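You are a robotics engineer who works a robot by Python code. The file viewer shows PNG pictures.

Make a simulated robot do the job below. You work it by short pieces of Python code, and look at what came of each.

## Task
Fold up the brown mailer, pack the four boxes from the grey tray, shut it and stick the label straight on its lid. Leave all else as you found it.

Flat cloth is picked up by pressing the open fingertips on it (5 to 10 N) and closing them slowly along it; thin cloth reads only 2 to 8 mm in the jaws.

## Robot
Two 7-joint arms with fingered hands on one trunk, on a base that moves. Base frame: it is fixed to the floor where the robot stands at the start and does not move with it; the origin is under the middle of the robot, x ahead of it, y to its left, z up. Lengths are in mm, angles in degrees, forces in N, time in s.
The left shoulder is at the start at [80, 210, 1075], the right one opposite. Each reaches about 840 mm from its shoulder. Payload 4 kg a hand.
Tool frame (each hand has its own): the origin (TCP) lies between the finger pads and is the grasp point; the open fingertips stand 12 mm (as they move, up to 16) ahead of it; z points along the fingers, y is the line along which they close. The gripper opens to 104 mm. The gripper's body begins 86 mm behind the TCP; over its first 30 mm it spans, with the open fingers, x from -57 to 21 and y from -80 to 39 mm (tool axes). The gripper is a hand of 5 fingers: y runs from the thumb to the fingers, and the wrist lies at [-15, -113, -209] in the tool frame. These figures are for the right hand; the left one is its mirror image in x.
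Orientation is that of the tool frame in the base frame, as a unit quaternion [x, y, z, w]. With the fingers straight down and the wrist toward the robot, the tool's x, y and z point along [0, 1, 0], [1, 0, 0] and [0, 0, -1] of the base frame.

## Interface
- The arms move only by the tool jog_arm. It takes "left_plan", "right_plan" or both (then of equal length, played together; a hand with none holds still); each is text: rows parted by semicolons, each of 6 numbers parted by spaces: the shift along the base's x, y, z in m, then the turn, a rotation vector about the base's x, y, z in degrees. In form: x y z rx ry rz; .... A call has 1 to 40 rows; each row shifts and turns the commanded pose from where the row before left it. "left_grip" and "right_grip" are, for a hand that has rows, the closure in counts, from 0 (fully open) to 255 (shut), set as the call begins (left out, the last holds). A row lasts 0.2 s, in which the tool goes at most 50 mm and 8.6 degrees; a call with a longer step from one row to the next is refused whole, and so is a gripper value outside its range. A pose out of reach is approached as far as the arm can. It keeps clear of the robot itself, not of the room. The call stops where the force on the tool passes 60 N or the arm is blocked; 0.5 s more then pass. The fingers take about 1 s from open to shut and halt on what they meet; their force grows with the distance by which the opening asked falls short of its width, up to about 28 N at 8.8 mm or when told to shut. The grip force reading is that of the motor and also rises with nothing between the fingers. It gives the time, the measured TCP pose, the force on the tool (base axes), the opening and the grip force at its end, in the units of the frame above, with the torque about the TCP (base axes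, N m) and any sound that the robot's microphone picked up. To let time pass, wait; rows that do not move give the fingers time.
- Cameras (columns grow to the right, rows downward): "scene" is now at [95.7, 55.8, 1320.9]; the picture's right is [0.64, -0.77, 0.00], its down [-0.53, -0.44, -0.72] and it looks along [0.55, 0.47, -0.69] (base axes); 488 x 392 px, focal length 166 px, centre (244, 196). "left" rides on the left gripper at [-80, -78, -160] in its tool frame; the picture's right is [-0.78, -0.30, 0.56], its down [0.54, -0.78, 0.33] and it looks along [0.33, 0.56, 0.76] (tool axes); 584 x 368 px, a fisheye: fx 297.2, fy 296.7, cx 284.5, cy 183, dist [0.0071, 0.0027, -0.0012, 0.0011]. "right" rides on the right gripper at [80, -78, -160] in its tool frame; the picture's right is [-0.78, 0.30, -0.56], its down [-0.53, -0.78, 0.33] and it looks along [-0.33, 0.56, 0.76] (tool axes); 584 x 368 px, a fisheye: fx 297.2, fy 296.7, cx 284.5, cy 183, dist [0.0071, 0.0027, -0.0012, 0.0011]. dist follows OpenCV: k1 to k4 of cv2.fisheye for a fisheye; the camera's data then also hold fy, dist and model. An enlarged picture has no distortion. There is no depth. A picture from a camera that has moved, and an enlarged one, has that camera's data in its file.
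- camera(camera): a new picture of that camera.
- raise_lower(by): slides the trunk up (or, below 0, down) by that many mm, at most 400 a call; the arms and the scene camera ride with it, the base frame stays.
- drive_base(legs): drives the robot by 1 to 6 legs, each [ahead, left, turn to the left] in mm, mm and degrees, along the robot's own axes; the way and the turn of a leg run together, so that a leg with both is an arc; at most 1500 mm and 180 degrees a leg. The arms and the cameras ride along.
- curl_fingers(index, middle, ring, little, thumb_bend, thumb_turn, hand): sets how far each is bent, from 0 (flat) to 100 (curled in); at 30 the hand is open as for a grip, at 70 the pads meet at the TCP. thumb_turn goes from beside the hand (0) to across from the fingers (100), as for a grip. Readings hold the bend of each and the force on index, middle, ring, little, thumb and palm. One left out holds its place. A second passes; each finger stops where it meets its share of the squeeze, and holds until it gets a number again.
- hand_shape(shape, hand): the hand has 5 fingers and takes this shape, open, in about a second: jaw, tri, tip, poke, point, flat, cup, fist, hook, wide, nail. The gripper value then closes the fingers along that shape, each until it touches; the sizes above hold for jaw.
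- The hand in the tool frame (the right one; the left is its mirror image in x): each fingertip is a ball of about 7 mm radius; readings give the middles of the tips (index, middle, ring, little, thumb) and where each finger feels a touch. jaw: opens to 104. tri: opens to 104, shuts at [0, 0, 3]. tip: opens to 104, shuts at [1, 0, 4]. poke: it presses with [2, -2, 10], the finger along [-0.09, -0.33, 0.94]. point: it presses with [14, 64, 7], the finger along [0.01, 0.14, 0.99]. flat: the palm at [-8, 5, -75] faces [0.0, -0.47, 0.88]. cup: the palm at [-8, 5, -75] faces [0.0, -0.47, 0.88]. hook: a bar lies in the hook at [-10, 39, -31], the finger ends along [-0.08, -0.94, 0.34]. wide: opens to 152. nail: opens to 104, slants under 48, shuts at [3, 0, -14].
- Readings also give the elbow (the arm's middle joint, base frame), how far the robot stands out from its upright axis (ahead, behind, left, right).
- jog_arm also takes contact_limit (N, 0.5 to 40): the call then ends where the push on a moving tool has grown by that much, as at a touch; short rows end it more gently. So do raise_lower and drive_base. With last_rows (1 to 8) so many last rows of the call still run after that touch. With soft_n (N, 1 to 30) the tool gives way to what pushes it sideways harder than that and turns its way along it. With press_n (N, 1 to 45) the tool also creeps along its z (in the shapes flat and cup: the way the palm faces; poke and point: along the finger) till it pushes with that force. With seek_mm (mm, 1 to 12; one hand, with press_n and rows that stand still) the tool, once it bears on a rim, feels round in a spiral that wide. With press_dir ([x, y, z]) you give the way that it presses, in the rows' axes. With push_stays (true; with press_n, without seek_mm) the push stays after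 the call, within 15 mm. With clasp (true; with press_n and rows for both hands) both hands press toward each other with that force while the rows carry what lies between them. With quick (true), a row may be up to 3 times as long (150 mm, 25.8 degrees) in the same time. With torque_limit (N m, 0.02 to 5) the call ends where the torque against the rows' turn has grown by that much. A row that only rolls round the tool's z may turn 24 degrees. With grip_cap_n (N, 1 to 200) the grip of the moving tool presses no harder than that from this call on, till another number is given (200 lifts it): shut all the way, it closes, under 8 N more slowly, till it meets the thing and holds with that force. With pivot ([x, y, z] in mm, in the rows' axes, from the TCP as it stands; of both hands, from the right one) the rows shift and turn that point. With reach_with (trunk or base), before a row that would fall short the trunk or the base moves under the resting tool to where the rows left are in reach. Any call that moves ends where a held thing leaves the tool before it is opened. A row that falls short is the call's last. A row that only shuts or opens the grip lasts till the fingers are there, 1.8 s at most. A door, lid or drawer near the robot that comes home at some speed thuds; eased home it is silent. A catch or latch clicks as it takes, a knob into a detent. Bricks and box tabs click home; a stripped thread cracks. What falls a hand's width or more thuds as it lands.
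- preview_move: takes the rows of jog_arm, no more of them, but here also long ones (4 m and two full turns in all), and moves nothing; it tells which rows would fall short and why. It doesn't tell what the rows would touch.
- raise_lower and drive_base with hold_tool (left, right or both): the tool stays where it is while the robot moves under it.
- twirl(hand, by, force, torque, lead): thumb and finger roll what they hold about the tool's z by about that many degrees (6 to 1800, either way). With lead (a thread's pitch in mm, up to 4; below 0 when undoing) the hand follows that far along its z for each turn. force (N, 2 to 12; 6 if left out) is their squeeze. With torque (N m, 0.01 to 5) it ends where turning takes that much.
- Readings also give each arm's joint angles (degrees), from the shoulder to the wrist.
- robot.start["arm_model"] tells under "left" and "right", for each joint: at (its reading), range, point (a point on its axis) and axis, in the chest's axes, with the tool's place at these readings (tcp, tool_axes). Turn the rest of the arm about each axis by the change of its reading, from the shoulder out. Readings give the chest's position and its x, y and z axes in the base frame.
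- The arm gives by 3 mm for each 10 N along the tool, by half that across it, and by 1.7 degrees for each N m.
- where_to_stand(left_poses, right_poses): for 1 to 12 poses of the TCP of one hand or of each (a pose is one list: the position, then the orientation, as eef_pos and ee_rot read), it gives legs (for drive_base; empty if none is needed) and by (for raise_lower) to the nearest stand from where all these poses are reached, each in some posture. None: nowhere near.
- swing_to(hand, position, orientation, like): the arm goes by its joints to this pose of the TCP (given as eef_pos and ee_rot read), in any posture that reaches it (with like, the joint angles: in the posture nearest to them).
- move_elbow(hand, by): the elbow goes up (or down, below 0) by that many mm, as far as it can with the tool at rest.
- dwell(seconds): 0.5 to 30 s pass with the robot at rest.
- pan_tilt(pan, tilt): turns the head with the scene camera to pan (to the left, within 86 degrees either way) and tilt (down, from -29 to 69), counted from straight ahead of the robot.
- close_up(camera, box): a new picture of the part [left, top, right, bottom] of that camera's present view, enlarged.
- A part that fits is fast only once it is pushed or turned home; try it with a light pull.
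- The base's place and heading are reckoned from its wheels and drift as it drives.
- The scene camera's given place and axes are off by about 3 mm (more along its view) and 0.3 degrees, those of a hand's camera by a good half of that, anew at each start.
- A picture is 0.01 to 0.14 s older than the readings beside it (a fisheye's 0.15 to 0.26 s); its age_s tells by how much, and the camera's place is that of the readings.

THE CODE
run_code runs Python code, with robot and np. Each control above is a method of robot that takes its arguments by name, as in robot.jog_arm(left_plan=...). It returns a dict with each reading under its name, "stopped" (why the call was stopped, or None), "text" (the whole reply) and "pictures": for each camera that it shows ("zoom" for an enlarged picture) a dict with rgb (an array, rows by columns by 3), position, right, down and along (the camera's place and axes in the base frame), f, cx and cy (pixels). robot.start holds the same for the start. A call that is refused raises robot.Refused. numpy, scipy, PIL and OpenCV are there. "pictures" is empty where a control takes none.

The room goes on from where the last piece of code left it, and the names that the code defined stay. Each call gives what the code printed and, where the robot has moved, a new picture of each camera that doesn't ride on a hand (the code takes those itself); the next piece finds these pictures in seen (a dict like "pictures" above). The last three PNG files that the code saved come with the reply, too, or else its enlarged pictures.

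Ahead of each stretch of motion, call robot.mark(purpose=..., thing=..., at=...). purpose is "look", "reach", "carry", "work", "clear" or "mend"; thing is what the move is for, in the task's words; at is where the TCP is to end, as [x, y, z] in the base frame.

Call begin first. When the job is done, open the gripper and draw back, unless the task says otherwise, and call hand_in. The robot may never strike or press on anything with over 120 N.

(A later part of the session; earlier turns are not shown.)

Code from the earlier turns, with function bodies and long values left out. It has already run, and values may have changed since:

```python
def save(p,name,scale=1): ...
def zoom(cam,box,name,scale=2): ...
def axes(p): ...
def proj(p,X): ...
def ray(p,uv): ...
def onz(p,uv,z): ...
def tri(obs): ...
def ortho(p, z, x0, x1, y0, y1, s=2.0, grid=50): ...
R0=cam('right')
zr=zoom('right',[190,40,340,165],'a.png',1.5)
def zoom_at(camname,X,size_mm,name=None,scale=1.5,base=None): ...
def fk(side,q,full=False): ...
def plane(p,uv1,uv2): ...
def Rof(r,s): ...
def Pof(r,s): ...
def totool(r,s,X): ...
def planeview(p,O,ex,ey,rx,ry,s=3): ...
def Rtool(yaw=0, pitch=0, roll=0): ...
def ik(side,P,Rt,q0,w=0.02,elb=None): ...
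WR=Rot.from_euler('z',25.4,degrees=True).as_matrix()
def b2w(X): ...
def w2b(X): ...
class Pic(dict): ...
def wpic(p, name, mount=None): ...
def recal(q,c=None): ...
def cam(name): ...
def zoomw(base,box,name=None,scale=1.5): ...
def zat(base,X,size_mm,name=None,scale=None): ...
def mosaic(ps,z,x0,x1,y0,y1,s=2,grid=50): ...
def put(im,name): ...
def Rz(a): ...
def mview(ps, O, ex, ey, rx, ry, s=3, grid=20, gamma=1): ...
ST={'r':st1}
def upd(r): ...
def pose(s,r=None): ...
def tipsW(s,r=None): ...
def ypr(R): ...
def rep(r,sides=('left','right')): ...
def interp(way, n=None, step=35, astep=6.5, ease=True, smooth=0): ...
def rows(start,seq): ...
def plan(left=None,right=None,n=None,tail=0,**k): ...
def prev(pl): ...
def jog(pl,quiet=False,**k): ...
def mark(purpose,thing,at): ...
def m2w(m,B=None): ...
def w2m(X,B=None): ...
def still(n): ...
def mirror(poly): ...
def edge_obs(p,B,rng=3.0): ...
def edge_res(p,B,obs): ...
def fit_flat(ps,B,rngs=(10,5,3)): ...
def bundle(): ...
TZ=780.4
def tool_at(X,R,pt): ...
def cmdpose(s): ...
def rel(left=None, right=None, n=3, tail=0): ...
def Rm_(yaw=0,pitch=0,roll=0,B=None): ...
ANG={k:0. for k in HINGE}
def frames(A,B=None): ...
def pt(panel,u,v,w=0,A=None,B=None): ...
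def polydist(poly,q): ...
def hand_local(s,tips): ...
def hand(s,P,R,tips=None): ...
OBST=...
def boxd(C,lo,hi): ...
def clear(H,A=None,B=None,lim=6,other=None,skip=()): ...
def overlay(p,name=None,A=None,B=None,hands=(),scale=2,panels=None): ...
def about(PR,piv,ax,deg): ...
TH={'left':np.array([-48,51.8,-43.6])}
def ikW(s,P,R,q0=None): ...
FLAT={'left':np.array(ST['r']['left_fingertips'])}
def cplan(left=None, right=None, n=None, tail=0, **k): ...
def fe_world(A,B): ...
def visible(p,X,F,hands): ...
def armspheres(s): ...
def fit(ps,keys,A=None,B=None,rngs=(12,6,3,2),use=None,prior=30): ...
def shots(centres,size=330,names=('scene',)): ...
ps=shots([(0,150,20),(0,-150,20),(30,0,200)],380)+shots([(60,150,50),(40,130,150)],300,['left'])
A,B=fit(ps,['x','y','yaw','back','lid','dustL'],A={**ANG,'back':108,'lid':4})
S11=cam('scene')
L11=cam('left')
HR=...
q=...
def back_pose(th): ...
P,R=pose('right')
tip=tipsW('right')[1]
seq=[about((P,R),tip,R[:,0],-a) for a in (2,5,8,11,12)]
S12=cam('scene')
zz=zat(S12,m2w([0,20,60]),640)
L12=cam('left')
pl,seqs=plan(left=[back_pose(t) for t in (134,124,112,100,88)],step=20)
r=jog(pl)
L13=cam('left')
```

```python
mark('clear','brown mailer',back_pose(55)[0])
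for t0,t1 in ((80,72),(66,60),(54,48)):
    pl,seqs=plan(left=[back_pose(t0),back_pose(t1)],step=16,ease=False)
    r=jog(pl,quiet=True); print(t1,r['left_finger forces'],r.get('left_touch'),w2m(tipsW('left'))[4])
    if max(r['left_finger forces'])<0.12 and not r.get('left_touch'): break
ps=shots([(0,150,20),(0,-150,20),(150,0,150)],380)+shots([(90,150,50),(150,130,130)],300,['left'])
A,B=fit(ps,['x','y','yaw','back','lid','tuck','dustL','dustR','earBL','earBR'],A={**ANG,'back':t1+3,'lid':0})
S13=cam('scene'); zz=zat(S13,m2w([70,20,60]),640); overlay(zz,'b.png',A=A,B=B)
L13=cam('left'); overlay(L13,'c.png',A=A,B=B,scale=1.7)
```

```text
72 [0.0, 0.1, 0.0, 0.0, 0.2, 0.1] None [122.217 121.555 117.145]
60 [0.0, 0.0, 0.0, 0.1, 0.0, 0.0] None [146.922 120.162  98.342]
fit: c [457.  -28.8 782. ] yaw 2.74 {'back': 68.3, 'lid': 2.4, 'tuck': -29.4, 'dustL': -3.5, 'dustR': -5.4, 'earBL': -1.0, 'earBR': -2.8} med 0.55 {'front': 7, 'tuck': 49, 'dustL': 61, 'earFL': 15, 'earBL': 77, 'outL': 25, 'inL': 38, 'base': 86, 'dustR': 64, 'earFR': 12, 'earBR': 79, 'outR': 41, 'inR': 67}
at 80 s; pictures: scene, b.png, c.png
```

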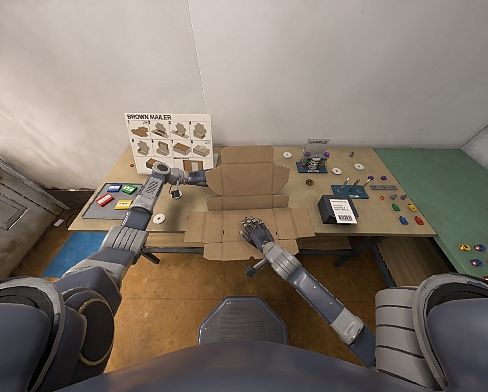

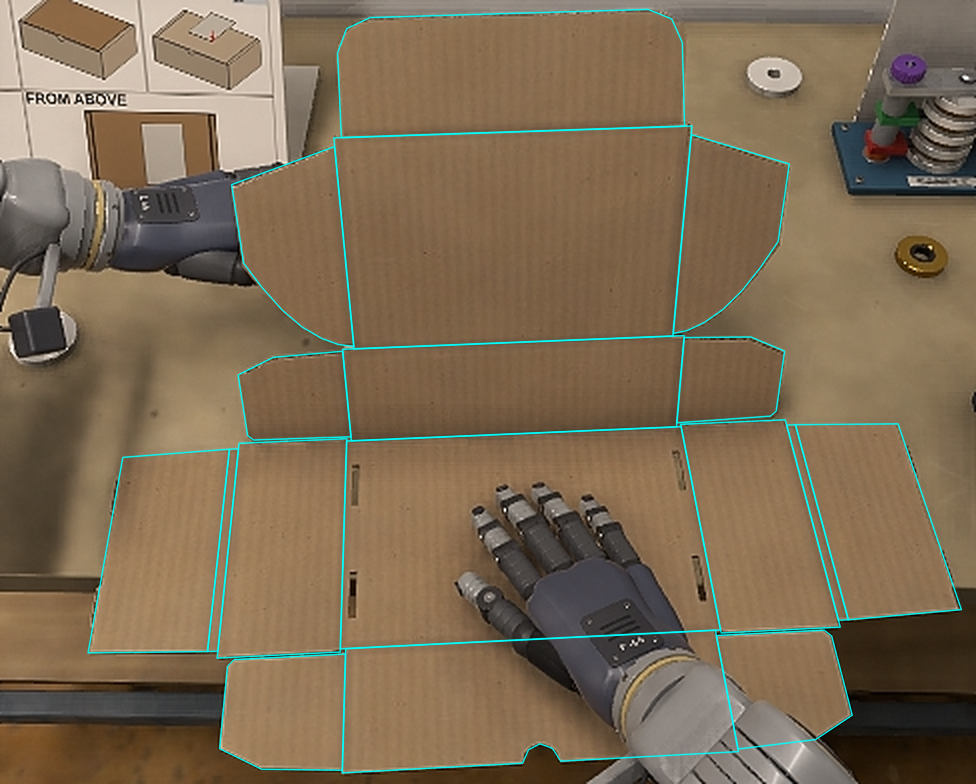

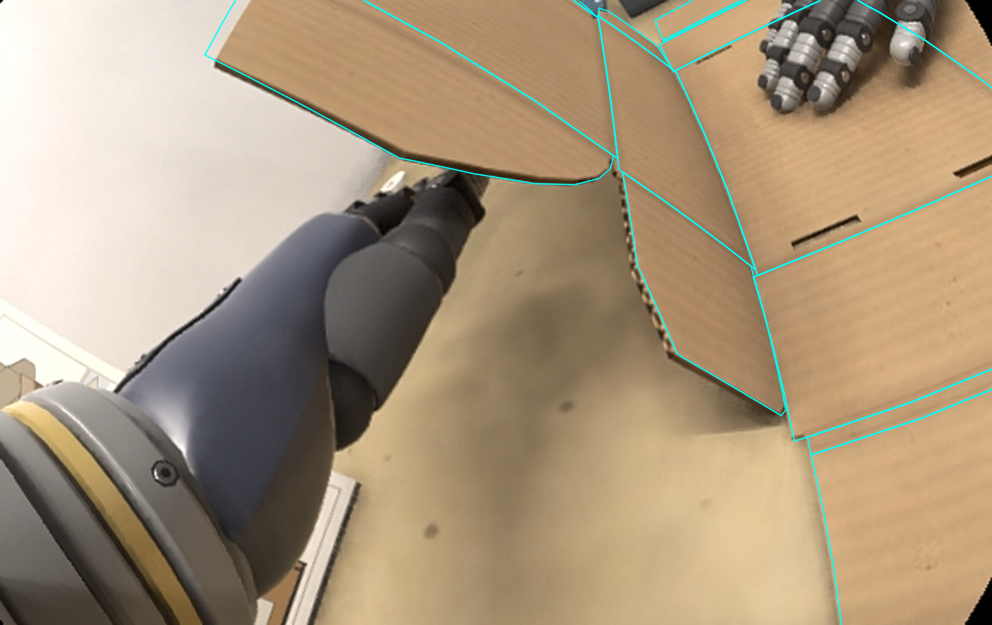

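```python
BOX=B; ANG.update(back=68.5,lid=2,tuck=0,earBL=-1,earBR=-2)
zd=zat(S13,[500,-420,840],260,'a.png')
zrw=wpic(zr,'right',axes(R0)@WR)
save(zrw,'b.png',1.5)
```

```text
at 80 s; pictures: a.png, b.png
```

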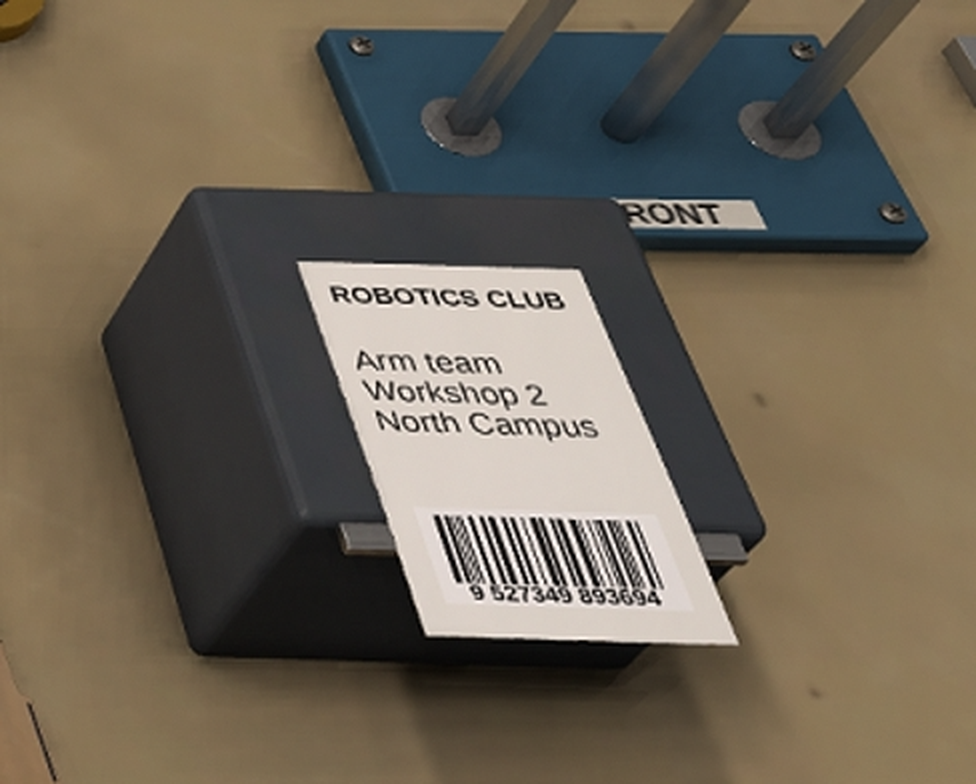

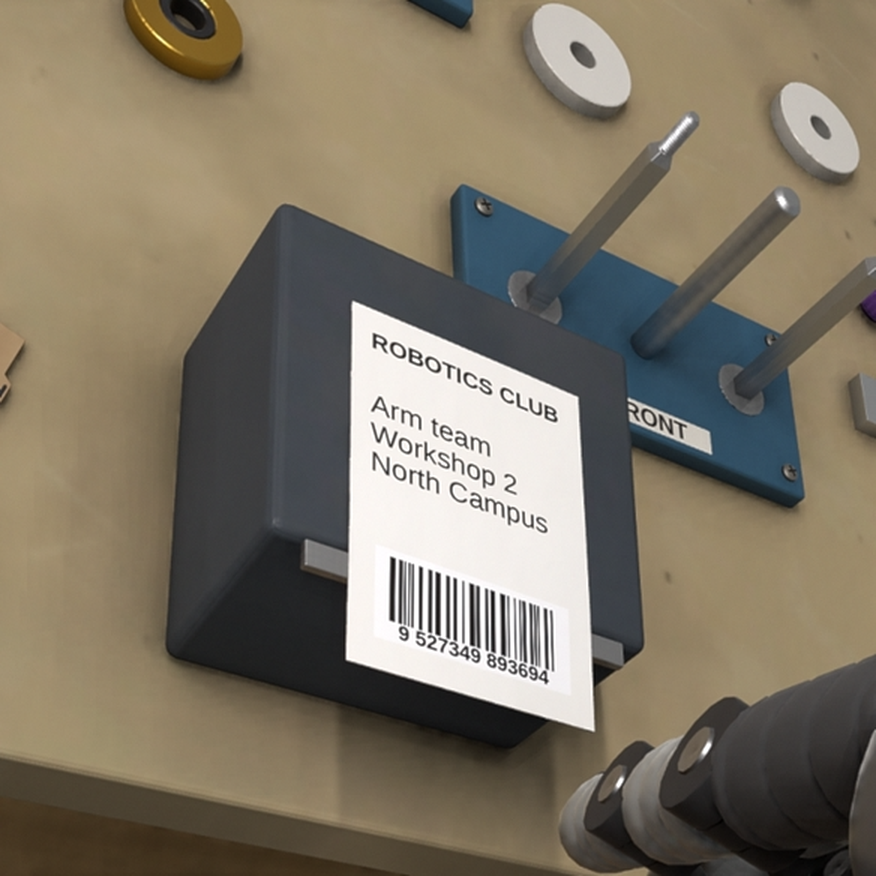

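```python
for nm,a,b in (('lab BL',(298,262),(352,302)),('lab BR',(580,269),(578,396)),('lab FR',(738,645),(594,731)),('lab FL',(426,635),(346,660)),('top FL',(303,520),(278,530)),('top BL',(197,190),(285,207)),('top FR',(765,535),(643,648)),('bot FL',(198,655),(172,657))):
    X,res=tri([(zd,np.array(a)/2),(zrw,np.array(b)/1.5)]); print(nm,np.round(X,1),res)
JAW={'left':np.array(robot.start['left_fingertips']),'right':np.array(robot.start['right_fingertips'])}
Pl,Rl0=pose('left'); Pr,Rr0=pose('right')
Rl=Rm_(-90,1.5); gl=(m2w([9,45,60]),Rl)
Rr=Rm_(35,28); gr=tool_at(m2w([-175,-75,45]),Rr,FLAT['right'][0])
wl=[(Pl+Rz(BOX['yaw'])@[5,95,10],Rm_(-75,15)),(m2w([20,240,110]),Rm_(-80,5)),(m2w([9,130,85]),Rl),gl]
wr=[(Pr+[-15,-5,30],Rr0),gr]
pl,seqs=cplan(left=wl,right=wr,smooth=1)
for (P,R),(P2,R2_) in zip(seqs['left'],seqs['right']):
    HR=hand('right',P2,R2_); print(np.round(w2m(P)),clear(hand('left',P,R),lim=15,other=HR),'| R',clear(HR,lim=12))
print(clear(hand('left',*gl,JAW['left']),lim=40)); prev(pl)
```

```text
lab BL [ 538.3 -378.4  849.2] [0.601 0.601]
lab BR [ 535.2 -453.9  850.5] [0.13 0.13]
lab FR [ 429.5 -461.2  834.5] [0.504 0.504]
lab FL [ 430.1 -380.3  838. ] [0.529 0.529]
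top FL [ 464.9 -361.6  836.2] [0.265 0.265]
top BL [ 564.  -358.7  848.1] [0.86 0.86]
top FR [ 454.6 -472.8  846. ] [0.689 0.689]
bot FL [ 461.2 -358.6  769.1] [1.038 1.038]
[175. 171.  34.]  | R base:middle_tip -8; table:middle_tip -7;
[177. 191.  34.]  | R base:middle_tip -1; table:middle_tip 1;
[179. 221.  36.]  | R 
[180. 252.  40.]  | R 
[180. 261.  45.]  | R 
[159. 260.  57.]  | R 
[120. 258.  73.] dustL:index_tip 4; | R 
[ 76. 254.  90.] dustL:ring_tip -5; | R 
[ 39. 249. 104.]  | R 
[ 20. 241. 110.]  | R 
[ 17. 221. 107.]  | R 
[ 13. 186.  99.]  | R 
[ 10. 148.  89.]  | R 
[  8. 114.  81.]  | R 
[ 8. 84. 72.]  | R 
[ 8. 62. 66.]  | R 
[ 9. 49. 61.]  | R 
[ 9. 45. 60.]  | R 

every row is in reach
left fingertips at the last pose, as now bent (base frame): [[495.0, 385.0, 865.0], [521.0, 383.0, 864.0], [537.0, 402.0, 868.0], [546.0, 432.0, 880.0], [452.0, 404.0, 890.0]]
right fingertips at the last pose, as now bent (base frame): [[358.0, 280.0, 834.0], [383.0, 279.0, 833.0], [399.0, 261.0, 833.0], [407.0, 228.0, 834.0], [312.0, 252.0, 835.0]]
at 80 s; pictures: scene
```

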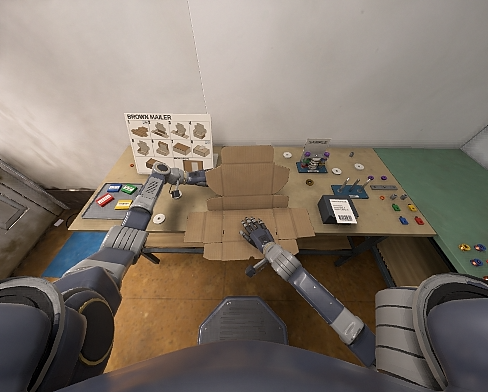

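```python
OBST['dispenser']=([420,-478,TZ],[572,-349,TZ+76])
gr=tool_at(m2w([-182,-75,45]),Rr,FLAT['right'][0])
wl=[(Pl+Rz(BOX['yaw'])@[0,112,10],Rm_(-75,15)),(m2w([70,292,75]),Rm_(-78,10)),(m2w([15,235,105]),Rm_(-84,5)),(m2w([9,130,80]),Rl),(m2w([9,45,45]),Rl)]
wr=[(Pr+[-15,-5,30],Rr0),gr]
pl,seqs=cplan(left=wl,right=wr,smooth=1,step=42)
for (P,R),(P2,R2_) in zip(seqs['left'],seqs['right']):
    HR=hand('right',P2,R2_); c=clear(hand('left',P,R),lim=15,other=HR)
    if c: print(np.round(w2m(P)),c)
mark('reach','brown mailer',m2w([9,45,11]))
r=jog(pl)
r=upd(robot.hand_shape(shape='jaw',hand='left'))
r=upd(robot.curl_fingers(index=0,middle=100,ring=100,little=100,thumb_bend=75,thumb_turn=60,hand='right')); rep(r)
print(r['left_fingertips'],r['right_fingertips'],r['right_bend'])
S14=cam('scene'); zz=zat(S14,m2w([-80,-20,60]),640); overlay(zz,'b.png',hands=[hand('right',*pose('right'))])
L14=cam('left'); zat(L14,tipsW('right')[1],260,'a.png',1.4)
R14=cam('right'); save(R14,'c.png',1.5)
```

```text
t 85.1 stopped: None
  left P [466.1  17.3 828.4] ypr [-87.4   0.3   0.1] F [-0.5 -0.1  0.1] T [ 0.01  0.02 -0.03] w 0.1 ff [0.1, 0.0, 0.1, 0.0, 0.0, 0.0] q [ 26.  42. -62.  80.  66. -77. -52.] elb [246. 312. 965.]
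  right P [ 227.9 -166.7  765.8] ypr [37.7 26.9  0.3] F [-0.1 -0.  -0.2] T [-0.   -0.01 -0.02] w 0.0 ff [0.0, 0.1, 0.0, 0.0, 0.0, 0.0] q [-45. -66.  15. 111. -15.  20.  27.] elb [-127. -404. 1092.]
   left joints allow a turn about the tool's z of : [130.0, -140.0]
   right joints allow a turn about the tool's z of : [70.0, -200.0]
t 87.3 stopped: None
  left P [466.1  17.3 828.4] ypr [-87.4   0.2  -0.1] F [ 0.5 -0.2  0.2] T [-0.02 -0.02 -0.02] w 96.5 ff [0.0, 0.0, 0.1, 0.0, 0.0, 0.0] q [ 26.  42. -62.  80.  66. -77. -52.] elb [246. 312. 965.]
  right P [ 227.7 -166.5  765.8] ypr [37.7 26.9  0.3] F [ 0.1 -0.9  0.1] T [-0.    0.04 -0.01] w 89.9 ff [0.1, 0.1, 0.1, 0.0, 0.0, 0.0] q [-45. -66.  15. 111. -15.  20.  27.] elb [-127. -404. 1092.]
   left_mean force : [0.23, -0.15, 0.05]
   right_mean force : [-0.14, 0.03, -0.1]
[[-5.5, 58.7, 3.3], [11.2, 58.7, 4.7], [28.4, 60.7, 0.3], [43.4, 55.2, -18.6], [0.2, -60.2, 1.9]] [[11.5, 96.9, -24.8], [-10.7, 45.9, 10.0], [-32.1, 41.2, 3.9], [-57.5, 35.5, -14.2], [69.4, 10.0, -27.9]] [0.0, 38.0, 43.0, 48.0, 78.0, 29.0]
at 89 s; pictures: scene, b.png, a.png, c.png
```

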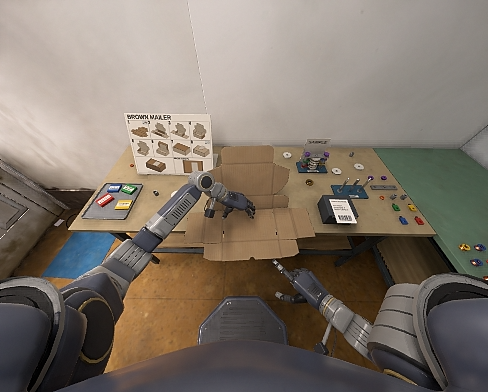

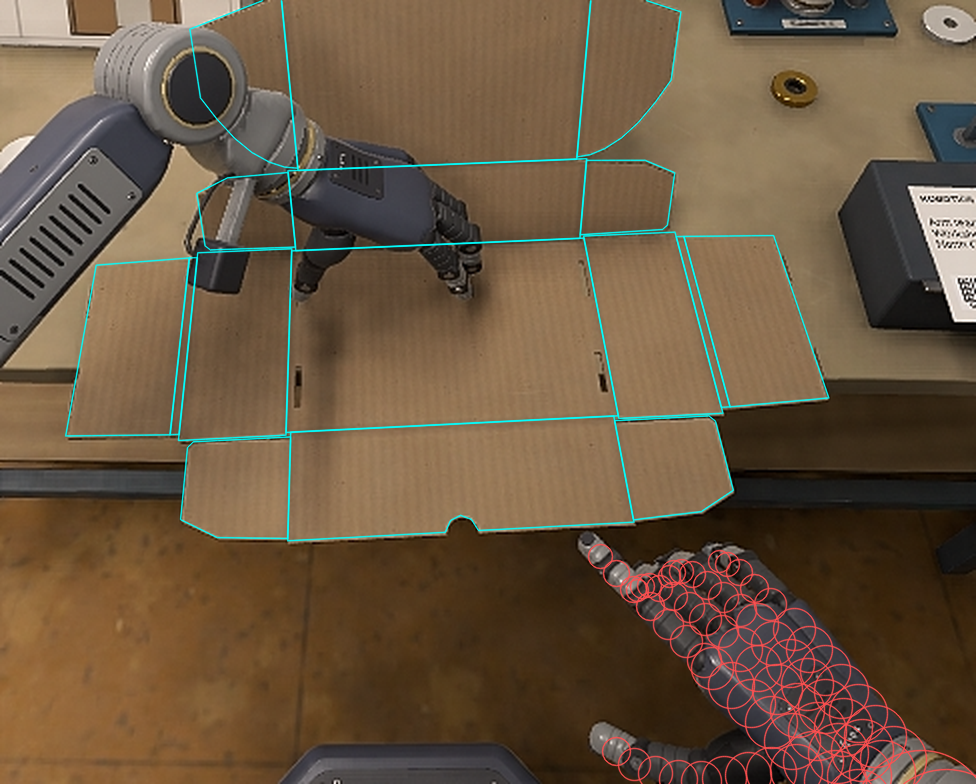

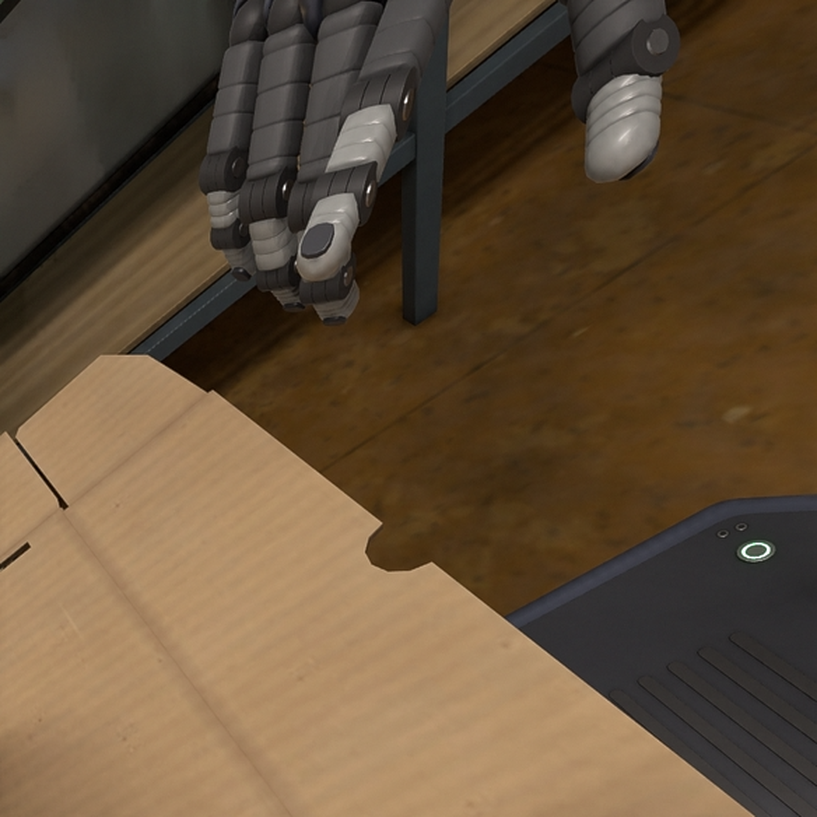

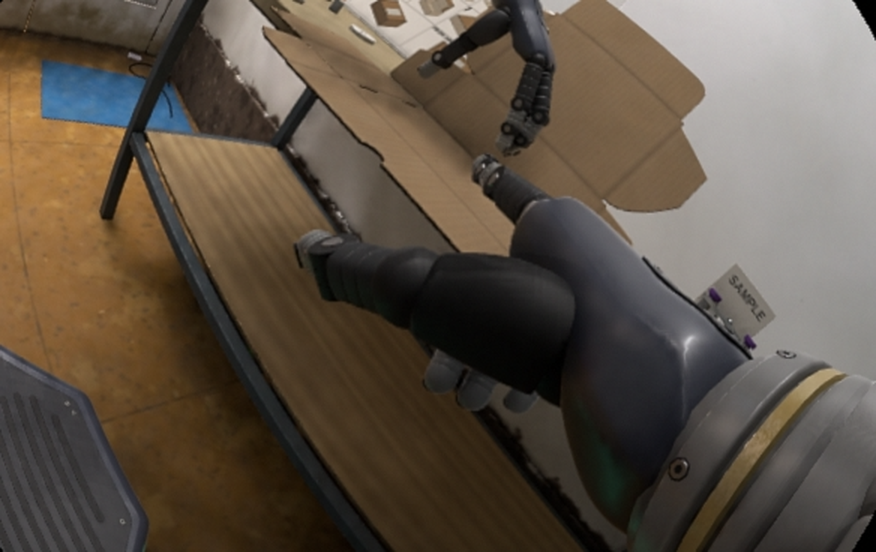

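```python
pl,_=plan(left=[(m2w([9,45,12.5]),Rm_(-90,1.8))],n=4)
r=jog(pl); print(r['right_fingertips'],r['right_bend'])
r=jog({'left_plan':still(4)},press_n=16,press_dir=[0,0,-1],push_stays=True); print(w2m(tipsW('left')))
print(r['right_fingertips'],r['right_bend'])
S14=cam('scene'); zz=zat(S14,m2w([-120,-60,40]),520); overlay(zz,'b.png',hands=[hand('right',*pose('right'))])
L14=cam('left'); zat(L14,tipsW('right')[1],300,'a.png',1.4)
```

```text
t 91.8 stopped: None
  left P [460.9  15.6 794.3] ypr [-87.4   2.   -0. ] F [-0.1 -0.  -1. ] T [0.03 0.02 0.05] w 96.5 ff [0.1, 0.0, 0.0, 0.0, 0.0, 0.0] q [ 28.  38. -62.  78.  65. -74. -57.] elb [227. 310. 950.]
   left joints allow a turn about the tool's z of : [130.0, -160.0]
[[11.5, 96.9, -24.8], [-10.1, -7.0, -57.0], [-25.1, -9.5, -62.4], [-38.7, -10.6, -67.3], [45.0, 3.0, -9.7]] [0.0, 100.0, 100.0, 100.0, 85.0, 66.0]
t 93.2 stopped: None
  left P [460.8  16.8 791.7] ypr [-87.3   2.3   0.5] F [-1.7  0.6 17.5] T [ 0.16 -0.03  0.03] w 101.6 ff [0.0, 7.3, 0.1, 0.0, 9.4, 0.1] q [ 28.  37. -62.  77.  65. -73. -58.] elb [223. 305. 952.]
   left_mean force : [-0.71, 0.01, 12.51]
   left_still pressing with : 16
   left_touch : [None, [8.1, 62.3, 11.2], None, None, [-0.1, -61.5, 6.4]]
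   right_mean force : [0.1, 0.0, 0.08]
   left joints allow a turn about the tool's z of : [130.0, -160.0]
[[  0.485 -13.454   8.661]
 [ 17.196 -13.51    7.407]
 [ 34.356 -15.336  12.032]
 [ 49.194  -9.099  30.831]
 [  5.908 106.26    6.704]]
[[11.5, 96.9, -24.8], [-10.1, -7.0, -57.0], [-25.1, -9.5, -62.4], [-38.7, -10.6, -67.3], [45.0, 3.0, -9.7]] [0.0, 100.0, 100.0, 100.0, 84.0, 66.0]
at 93 s; pictures: scene, b.png, a.png
```

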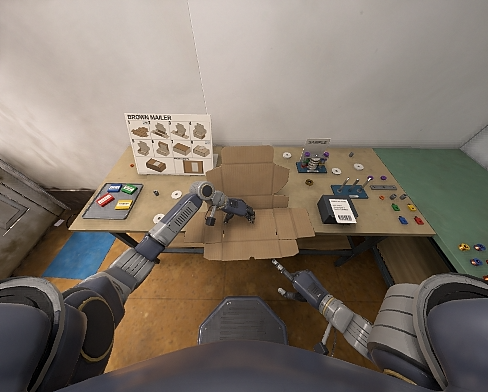

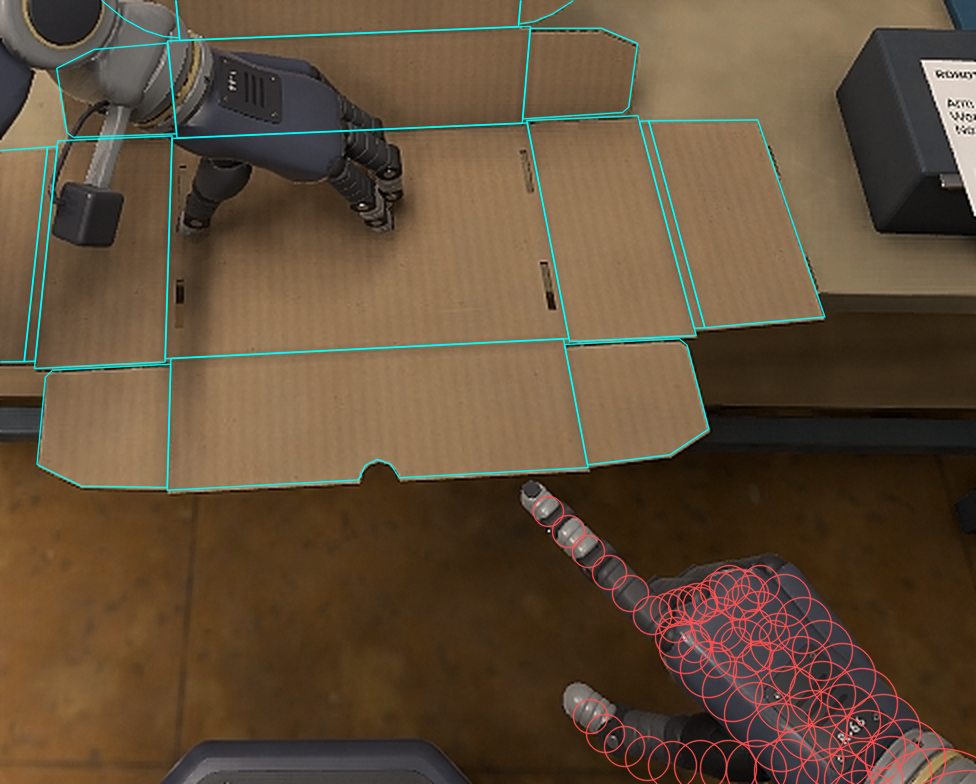

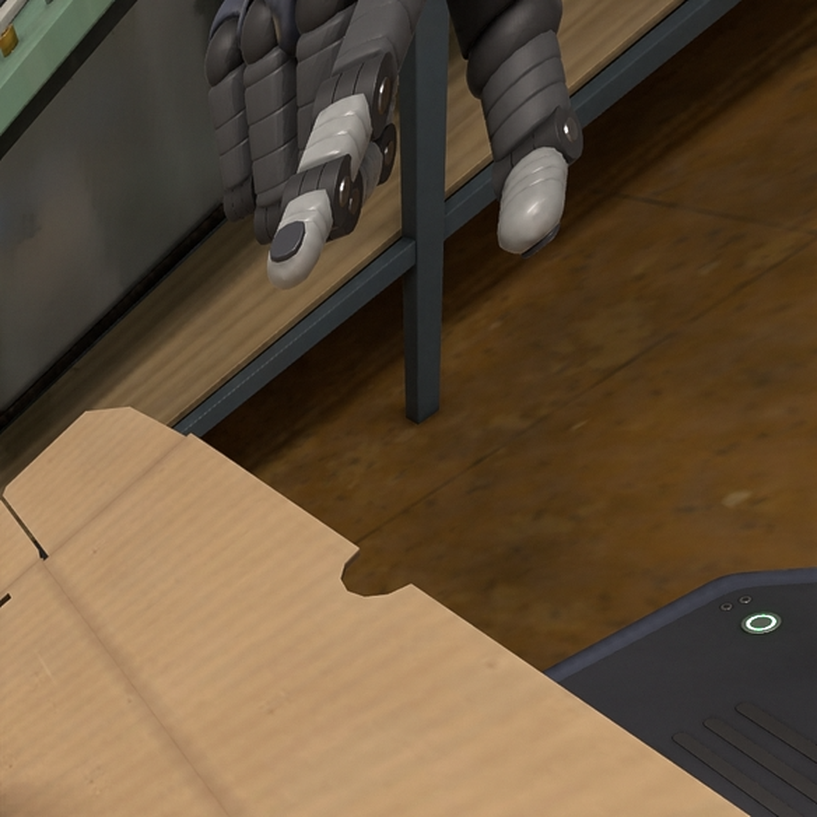

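```python
PTR={'right':np.array(ST['r']['right_fingertips'])}
def front_pose(th,v=-55):
    r_=np.interp(th,[0,60,150],[62,58,55]); t=np.radians(th)
    X=np.array([-76-r_*np.cos(t)-8.3*np.sin(t),v,-0.8+r_*np.sin(t)-8.3*np.cos(t)])
    return tool_at(m2w(X),Rm_(np.interp(th,[0,60,150],[50,38,30]),np.interp(th,[0,40,90,150],[28,26,12,-5])),PTR['right'][0])
HL=hand('left',*pose('left')); q=None
for th in (-6,0,20,40,60,80,100,120,135,147):
    g=front_pose(th); q,e,er,el=ikW('right',*g,q)
    A={**ANG,'front':max(th,0)}
    print(th,np.round(q),round(e),clear(hand('right',*g),A,lim=12,other=HL),'| L',clear(HL,A,lim=10,skip=('base',)))
g0=front_pose(-6)
pre=(g0[0]+Rz(BOX['yaw'])@[-30,-18,0],g0[1])
pl,seqs=plan(right=[(pre[0]+[-8,0,25],pre[1]),pre,g0],step=18,smooth=1)
for P,R in seqs['right']: print(np.round(w2m(P+R@PTR['right'][0])),clear(hand('right',P,R),lim=12))
prev(pl)
```

```text
-6 [-49. -43.  33.  90. -61.  40.  65.] 0 front:index 4; earFR:palm 1; | L outL:thumb_tip 5; table:thumb_tip 0;
0 [-32. -37.  32.  92. -79.  52.  72.] 0 front:index -2; earFR:little -2; | L outL:thumb_tip 5; table:thumb_tip 0;
20 [-19. -38.  27.  99. -88.  53.  78.] 0 front:index_tip 0; earFR:little 7; | L outL:thumb_tip 5; table:thumb_tip 0;
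40 [-11. -39.  23. 105. -94.  52.  84.] 0 front:index_tip 0; | L outL:thumb_tip 5; table:thumb_tip 0;
60 [  -4.  -39.   18.  114. -110.   53.  100.] 0 front:index_tip 0; | L outL:thumb_tip 5; table:thumb_tip 0;
80 [   4.  -34.   12.  120. -127.   60.  112.] 0 front:index_tip 0; | L outL:thumb_tip 5; table:thumb_tip 0;
100 [  10.  -27.    5.  123. -141.   67.  123.] 0 front:index_tip 0; | L outL:thumb_tip 5; table:thumb_tip 0;
120 [  12.  -21.   -2.  123. -152.   74.  133.] 0 front:index_tip 0; | L outL:thumb_tip 5; table:thumb_tip 0;
135 [  10.  -16.   -4.  122. -158.   78.  141.] 0 front:index_tip 0; | L front:thumb 10; outL:thumb_tip 5; table:thumb_tip 0;
147 [   6.  -12.   -4.  120. -162.   81.  146.] 0 front:index_tip 0; | L front:thumb 2; earFL:thumb 5; outL:thumb_tip 5; table:thumb_tip 0;
[-181.  -75.   47.] 
[-178.  -75.   37.] 
[-176.  -75.   24.] 
[-175.  -73.   11.] 
[-171.  -73.   -7.] 
[-165.  -73.  -16.] 
[-154.  -67.  -16.] front:index_tip 7;
[-142.  -58.  -16.] front:index 5; earFR:little 5;
[-137.  -55.  -16.] front:index 4; earFR:palm 1;
every row is in reach
right fingertips at the last pose, as now bent (base frame): [[382.0, 315.0, 768.0], [382.0, 206.0, 746.0], [395.0, 198.0, 750.0], [409.0, 193.0, 754.0], [334.0, 248.0, 710.0]]
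at 93 s; pictures: scene
```

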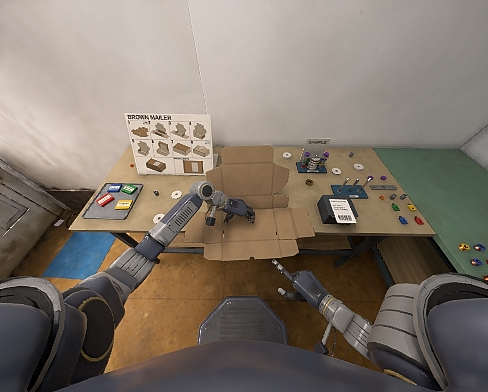

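```python
def front_pose(th,v=-50):
    r_=np.interp(th,[0,60,150],[62,58,55]); t=np.radians(th)
    X=np.array([-76-r_*np.cos(t)-8.3*np.sin(t),v,-0.8+r_*np.sin(t)-8.3*np.cos(t)])
    return tool_at(m2w(X),Rm_(np.interp(th,[0,60,150],[39,36,32]),np.interp(th,[0,30,90,150],[30,26,10,-5])),PTR['right'][0])
g0=front_pose(-6); print(clear(hand('right',*front_pose(0)),lim=12))
pre=(g0[0]+Rz(BOX['yaw'])@[-30,-18,0],g0[1])
way=[(pre[0]+[-8,0,25],pre[1]),pre,g0]+[front_pose(t) for t in (5,15,30,45,60,75,90)]
pl,seqs=plan(right=way,step=15,smooth=1); print(len(seqs['right']))
pl2,_=plan(right=way+[front_pose(t) for t in (110,130,146)],step=20,smooth=1); prev(pl2)
mark('work','brown mailer',way[-1][0])
r=jog(pl); rep(r,['left']); print(w2m(tipsW('right'))[0])
S15=cam('scene'); zz=zat(S15,m2w([-20,-20,40]),600); overlay(zz,'b.png',A={**ANG,'front':90})
R15=cam('right'); overlay(R15,'a.png',A={**ANG,'front':90},scale=1.6)
```

```text
front:index -1;
20
every row is in reach
right fingertips at the last pose, as now bent (base frame): [[470.0, 368.0, 820.0], [439.0, 269.0, 859.0], [450.0, 259.0, 865.0], [463.0, 252.0, 869.0], [394.0, 302.0, 811.0]]
t 97.7 stopped: None
  right P [ 308.9 -144.7  798.5] ypr [37.9 10.4 -0. ] F [-2.8 -1.1 -0.9] T [-0.09 -0.01  0.15] w 87.3 ff [3.7, 0.1, 0.1, 0.0, 0.0, 0.0] q [-86. -65.  34. 124.   2. -25.  41.] elb [  46. -485. 1082.]
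   left_still pressing with : 16
   left_touch : [None, [7.7, 61.7, 11.6], None, None, [-2.6, -63.6, 6.7]]
   right_touch : [[14.0, 108.3, -29.0], None, None, None, None]
   right joints allow a turn about the tool's z of : [120.0, 0.0]
t 97.7 stopped: None
  left P [463.2  15.  794. ] ypr [-87.    1.9   0.6] F [ 3.6 -0.4 17.5] T [ 0.4  -0.08  0.1 ] w 94.1 ff [0.1, 5.7, 0.0, 0.0, 11.4, 0.1] q [ 28.  37. -62.  78.  64. -73. -57.] elb [225. 307. 949.]
   left_still pressing with : 16
   left_touch : [None, [7.7, 61.7, 11.6], None, None, [-2.6, -63.6, 6.7]]
   right_touch : [[14.0, 108.3, -29.0], None, None, None, None]
   right joints allow a turn about the tool's z of : [120.0, 0.0]
[-88.136 -40.723  63.443]
at 98 s; pictures: scene, b.png, a.png
```

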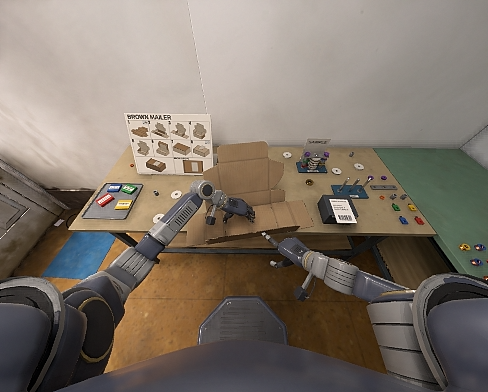

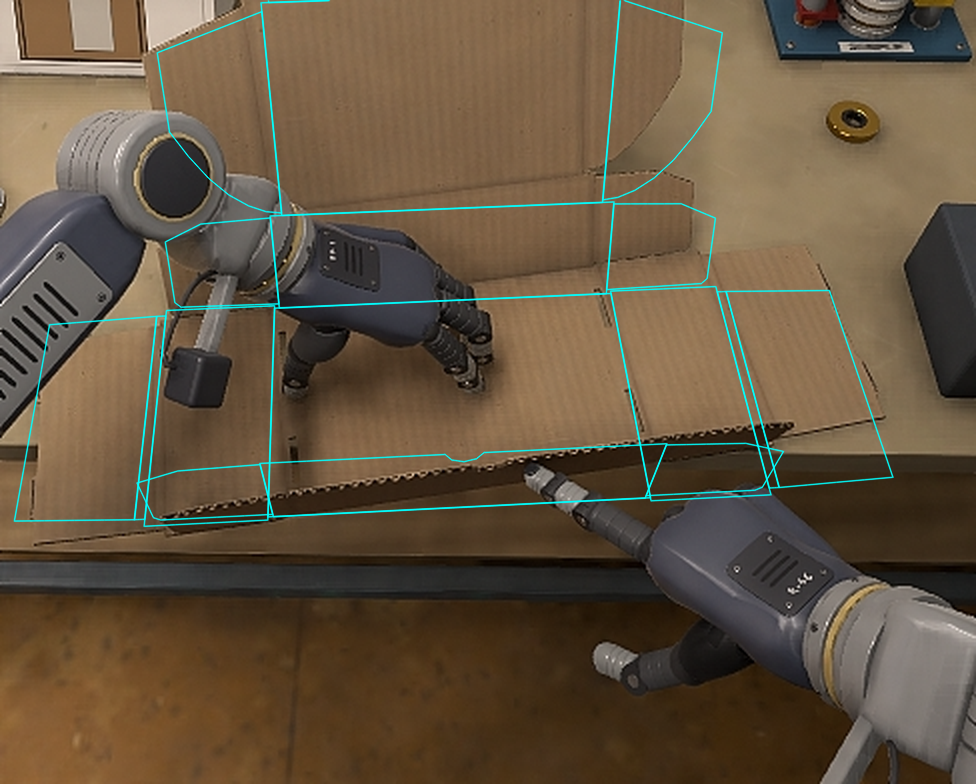

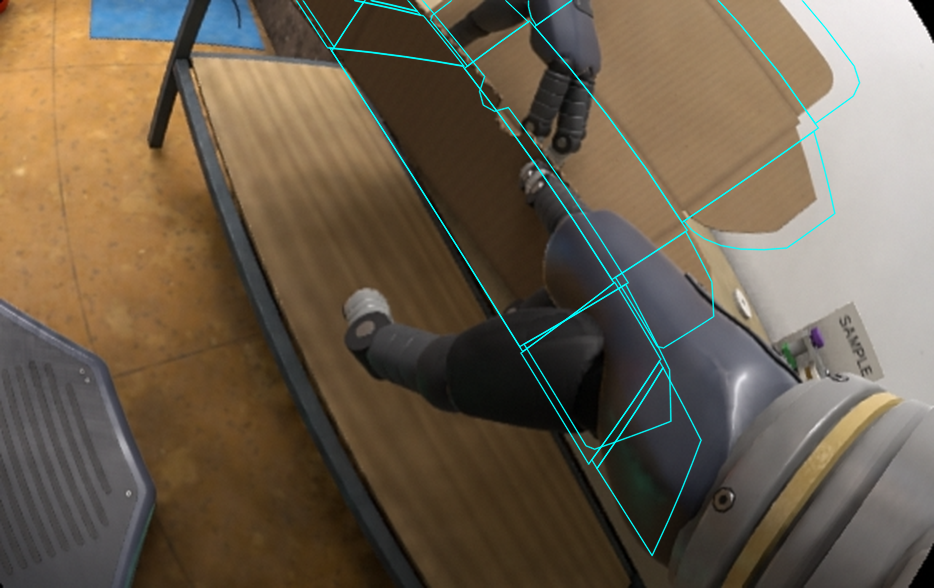

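```python
ps=shots([(0,170,20),(0,-170,20),(130,0,150),(-76,0,40)],380)
A,B=fit(ps,['x','y','yaw'],A={**ANG,'front':80},B={'c':BOX['c']+[10,0,0],'yaw':7.5},use=['base','inL','inR','outR','earBR','dustR'])
A,B=fit(ps+shots([(-76,0,50),(100,-140,90)],300,['right','left']),['x','y','yaw','front','back','earFL','earFR'],A=A,B=B,rngs=(8,4,2))
overlay(zz,'b.png',A=A,B=B); overlay(R15,'a.png',A=A,B=B,scale=1.6)
print(ST['r']['right_fingertips'],w2m(tipsW('right')[0],B),w2m(tipsW('left'),B))
```

```text
fit: c [470.2 -32.3 782. ] yaw 9.38 {} med 0.39 {'inL': 14, 'base': 75, 'dustR': 12, 'earBR': 56, 'outR': 45, 'inR': 37}
fit: c [469.6 -32.6 782. ] yaw 9.26 {'front': 78.6, 'back': 64.8, 'earFL': -0.9, 'earFR': -0.7} med 0.64 {'front': 83, 'tuck': 29, 'dustL': 7, 'earFL': 61, 'earBL': 16, 'outL': 33, 'inL': 16, 'base': 108, 'dustR': 56, 'earFR': 59, 'earBR': 78, 'outR': 52, 'inR': 79}
[[17.9, 99.5, -29.5], [-10.1, -7.0, -57.0], [-25.1, -9.5, -62.4], [-38.7, -10.6, -67.3], [45.4, 2.0, -9.1]] [-103.982  -24.678   63.443] [[-10.536  -9.834  10.613]
 [  6.072 -11.707   9.383]
 [ 22.921 -15.421  14.021]
 [ 37.539 -11.56   32.993]
 [  8.263 107.15    9.807]]
at 101 s; pictures: b.png, a.png
```

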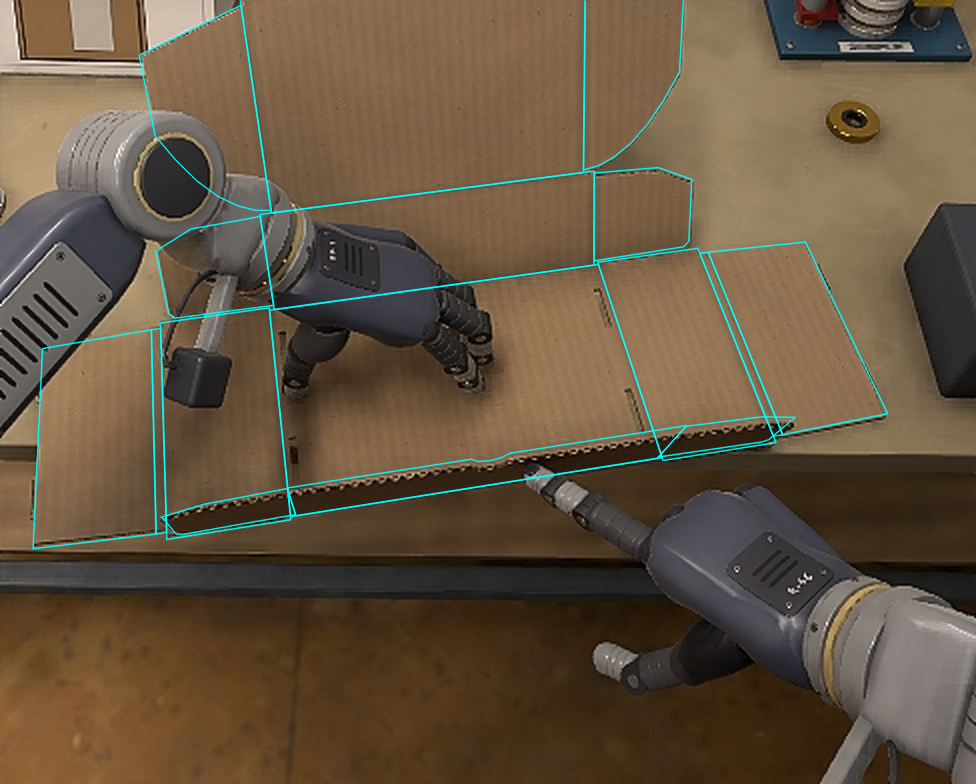

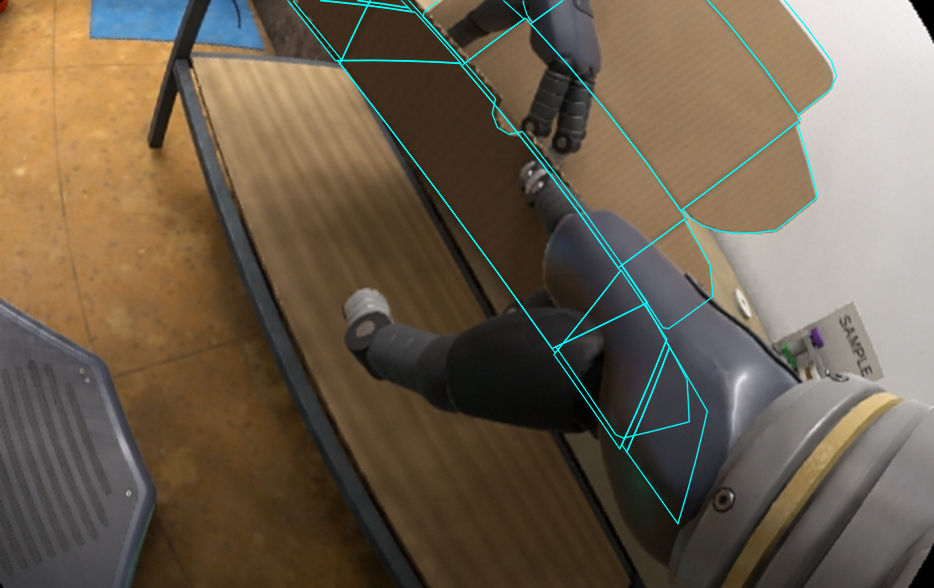

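```python
BOX=B; ANG.update(front=79,back=65)
r=jog({'left_plan':still(3)},press_n=26,press_dir=[0,0,-1],push_stays=True); print(w2m(tipsW('left')))
def front_pose(th,v=-50):
    r_=np.interp(th,[80,100,150],[57,54,54]); t=np.radians(th)
    X=np.array([-76-r_*np.cos(t)-8.3*np.sin(t),v,-0.8+r_*np.sin(t)-8.3*np.cos(t)])
    return tool_at(m2w(X),Rm_(np.interp(th,[80,150],[28,18]),np.interp(th,[80,150],[10,-12])),PTR['right'][0])
way=[front_pose(t,v) for t,v in ((84,-22),(92,0),(104,18),(118,26),(131,28),(143,28))]
HL=hand('left',*pose('left'))
for g,t in zip(way,(84,92,104,118,131,143)): print(clear(hand('right',*g,PTR['right']),{**ANG,'front':t},lim=10,other=HL),'| L',clear(HL,{**ANG,'front':t},lim=6,skip=('base',)))
pl,seqs=plan(right=way,step=14,smooth=1); prev(pl)
mark('work','brown mailer',way[-1][0])
r=jog(pl); rep(r,['left']); print(w2m(tipsW('right'))[0])
ps=shots([(0,170,20),(0,-170,20),(130,0,150),(-50,0,40)],380)
A,B=fit(ps+shots([(-40,0,50)],300,['right']),['x','y','yaw','front','back','earFL','earFR'],A={**ANG,'front':135},rngs=(10,5,2))
S15=cam('scene'); zz=zat(S15,m2w([-20,-20,40]),600); overlay(zz,'b.png',A=A,B=B)
R15=cam('right'); overlay(R15,'a.png',A=A,B=B,scale=1.6)
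```

```text
t 104.5 stopped: None
  left P [463.4  14.9 792. ] ypr [-87.3   1.9   0.9] F [ 2.9  1.  26.8] T [ 0.4  -0.   -0.01] w 91.7 ff [0.1, 10.2, 0.1, 0.1, 15.9, 0.0] q [ 27.  38. -62.  77.  65. -73. -58.] elb [228. 308. 951.]
   left_mean force : [2.65, 2.25, 24.2]
   left_still pressing with : 26
   left_touch : [None, [7.4, 60.8, 11.3], None, None, [-3.8, -66.1, 6.5]]
   right_mean force : [-1.79, -1.39, -0.78]
   right_touch : [[2.2, 102.2, -21.7], None, None, None, None]
   left joints allow a turn about the tool's z of : [130.0, -240.0]
[[-10.609  -9.897   8.548]
 [  5.999 -11.84    7.424]
 [ 22.802 -15.625  12.17 ]
 [ 37.315 -11.823  31.234]
 [  7.84  106.473   7.048]]
front:index_tip 0; | L outL:thumb_tip 5; table:thumb_tip 1;
front:index_tip 0; | L outL:thumb_tip 5; table:thumb_tip 1;
front:index_tip 0; | L outL:thumb_tip 5; table:thumb_tip 1;
front:index_tip 0; | L outL:thumb_tip 5; table:thumb_tip 1;
front:index_tip 0; other:index_tip 27; | L outL:thumb_tip 5; table:thumb_tip 1;
front:index_tip 0; other:index_tip 22; | L front:index 1; outL:thumb_tip 5; table:thumb_tip 1;
every row is in reach
right fingertips at the last pose, as now bent (base frame): [[452.0, 429.0, 825.0], [405.0, 340.0, 871.0], [416.0, 329.0, 877.0], [427.0, 321.0, 881.0], [361.0, 373.0, 823.0]]
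t 107.2 stopped: None
  right P [344.5 -66.6 815.7] ypr [29.  -8.7  0.2] F [-5.4  0.   6.3] T [ 0.31 -0.58  0.41] w 87.6 ff [10.7, 0.0, 0.0, 0.0, 0.0, 0.1] q [-102.  -15.   69.  119.   10.  -84.   10.] elb [  80. -297.  908.]
   left_still pressing with : 26
   left_touch : [None, [7.6, 62.2, 12.4], None, None, [-3.2, -65.1, 7.9]]
   right_touch : [[3.7, 104.9, -25.3], None, None, None, None]
   right joints allow a turn about the tool's z of : [210.0, -20.0]
t 107.2 stopped: None
  left P [463.5  14.3 792.2] ypr [-87.1   1.7   1. ] F [ 4.2 -0.2 25.1] T [ 0.44 -0.05 -0.01] w 92.0 ff [0.1, 9.2, 0.1, 0.0, 16.2, 0.0] q [ 27.  38. -62.  77.  64. -73. -58.] elb [226. 307. 954.]
   left_still pressing with : 26
   left_touch : [None, [7.6, 62.2, 12.4], None, None, [-3.2, -65.1, 7.9]]
   right_touch : [[3.7, 104.9, -25.3], None, None, None, None]
   right joints allow a turn about the tool's z of : [210.0, -20.0]
[-37.547  27.081  43.692]
fit: c [471.  -32.5 782. ] yaw 9.73 {'front': 137.7, 'back': 65.3, 'earFL': -9.2, 'earFR': 0.0} med 0.38 {'front': 62, 'tuck': 31, 'dustL': 7, 'earFL': 35, 'earBL': 9, 'outL': 23, 'inL': 13, 'base': 32, 'dustR': 33, 'earBR': 70, 'outR': 27, 'inR': 28}
at 108 s; pictures: scene, b.png, a.png
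```

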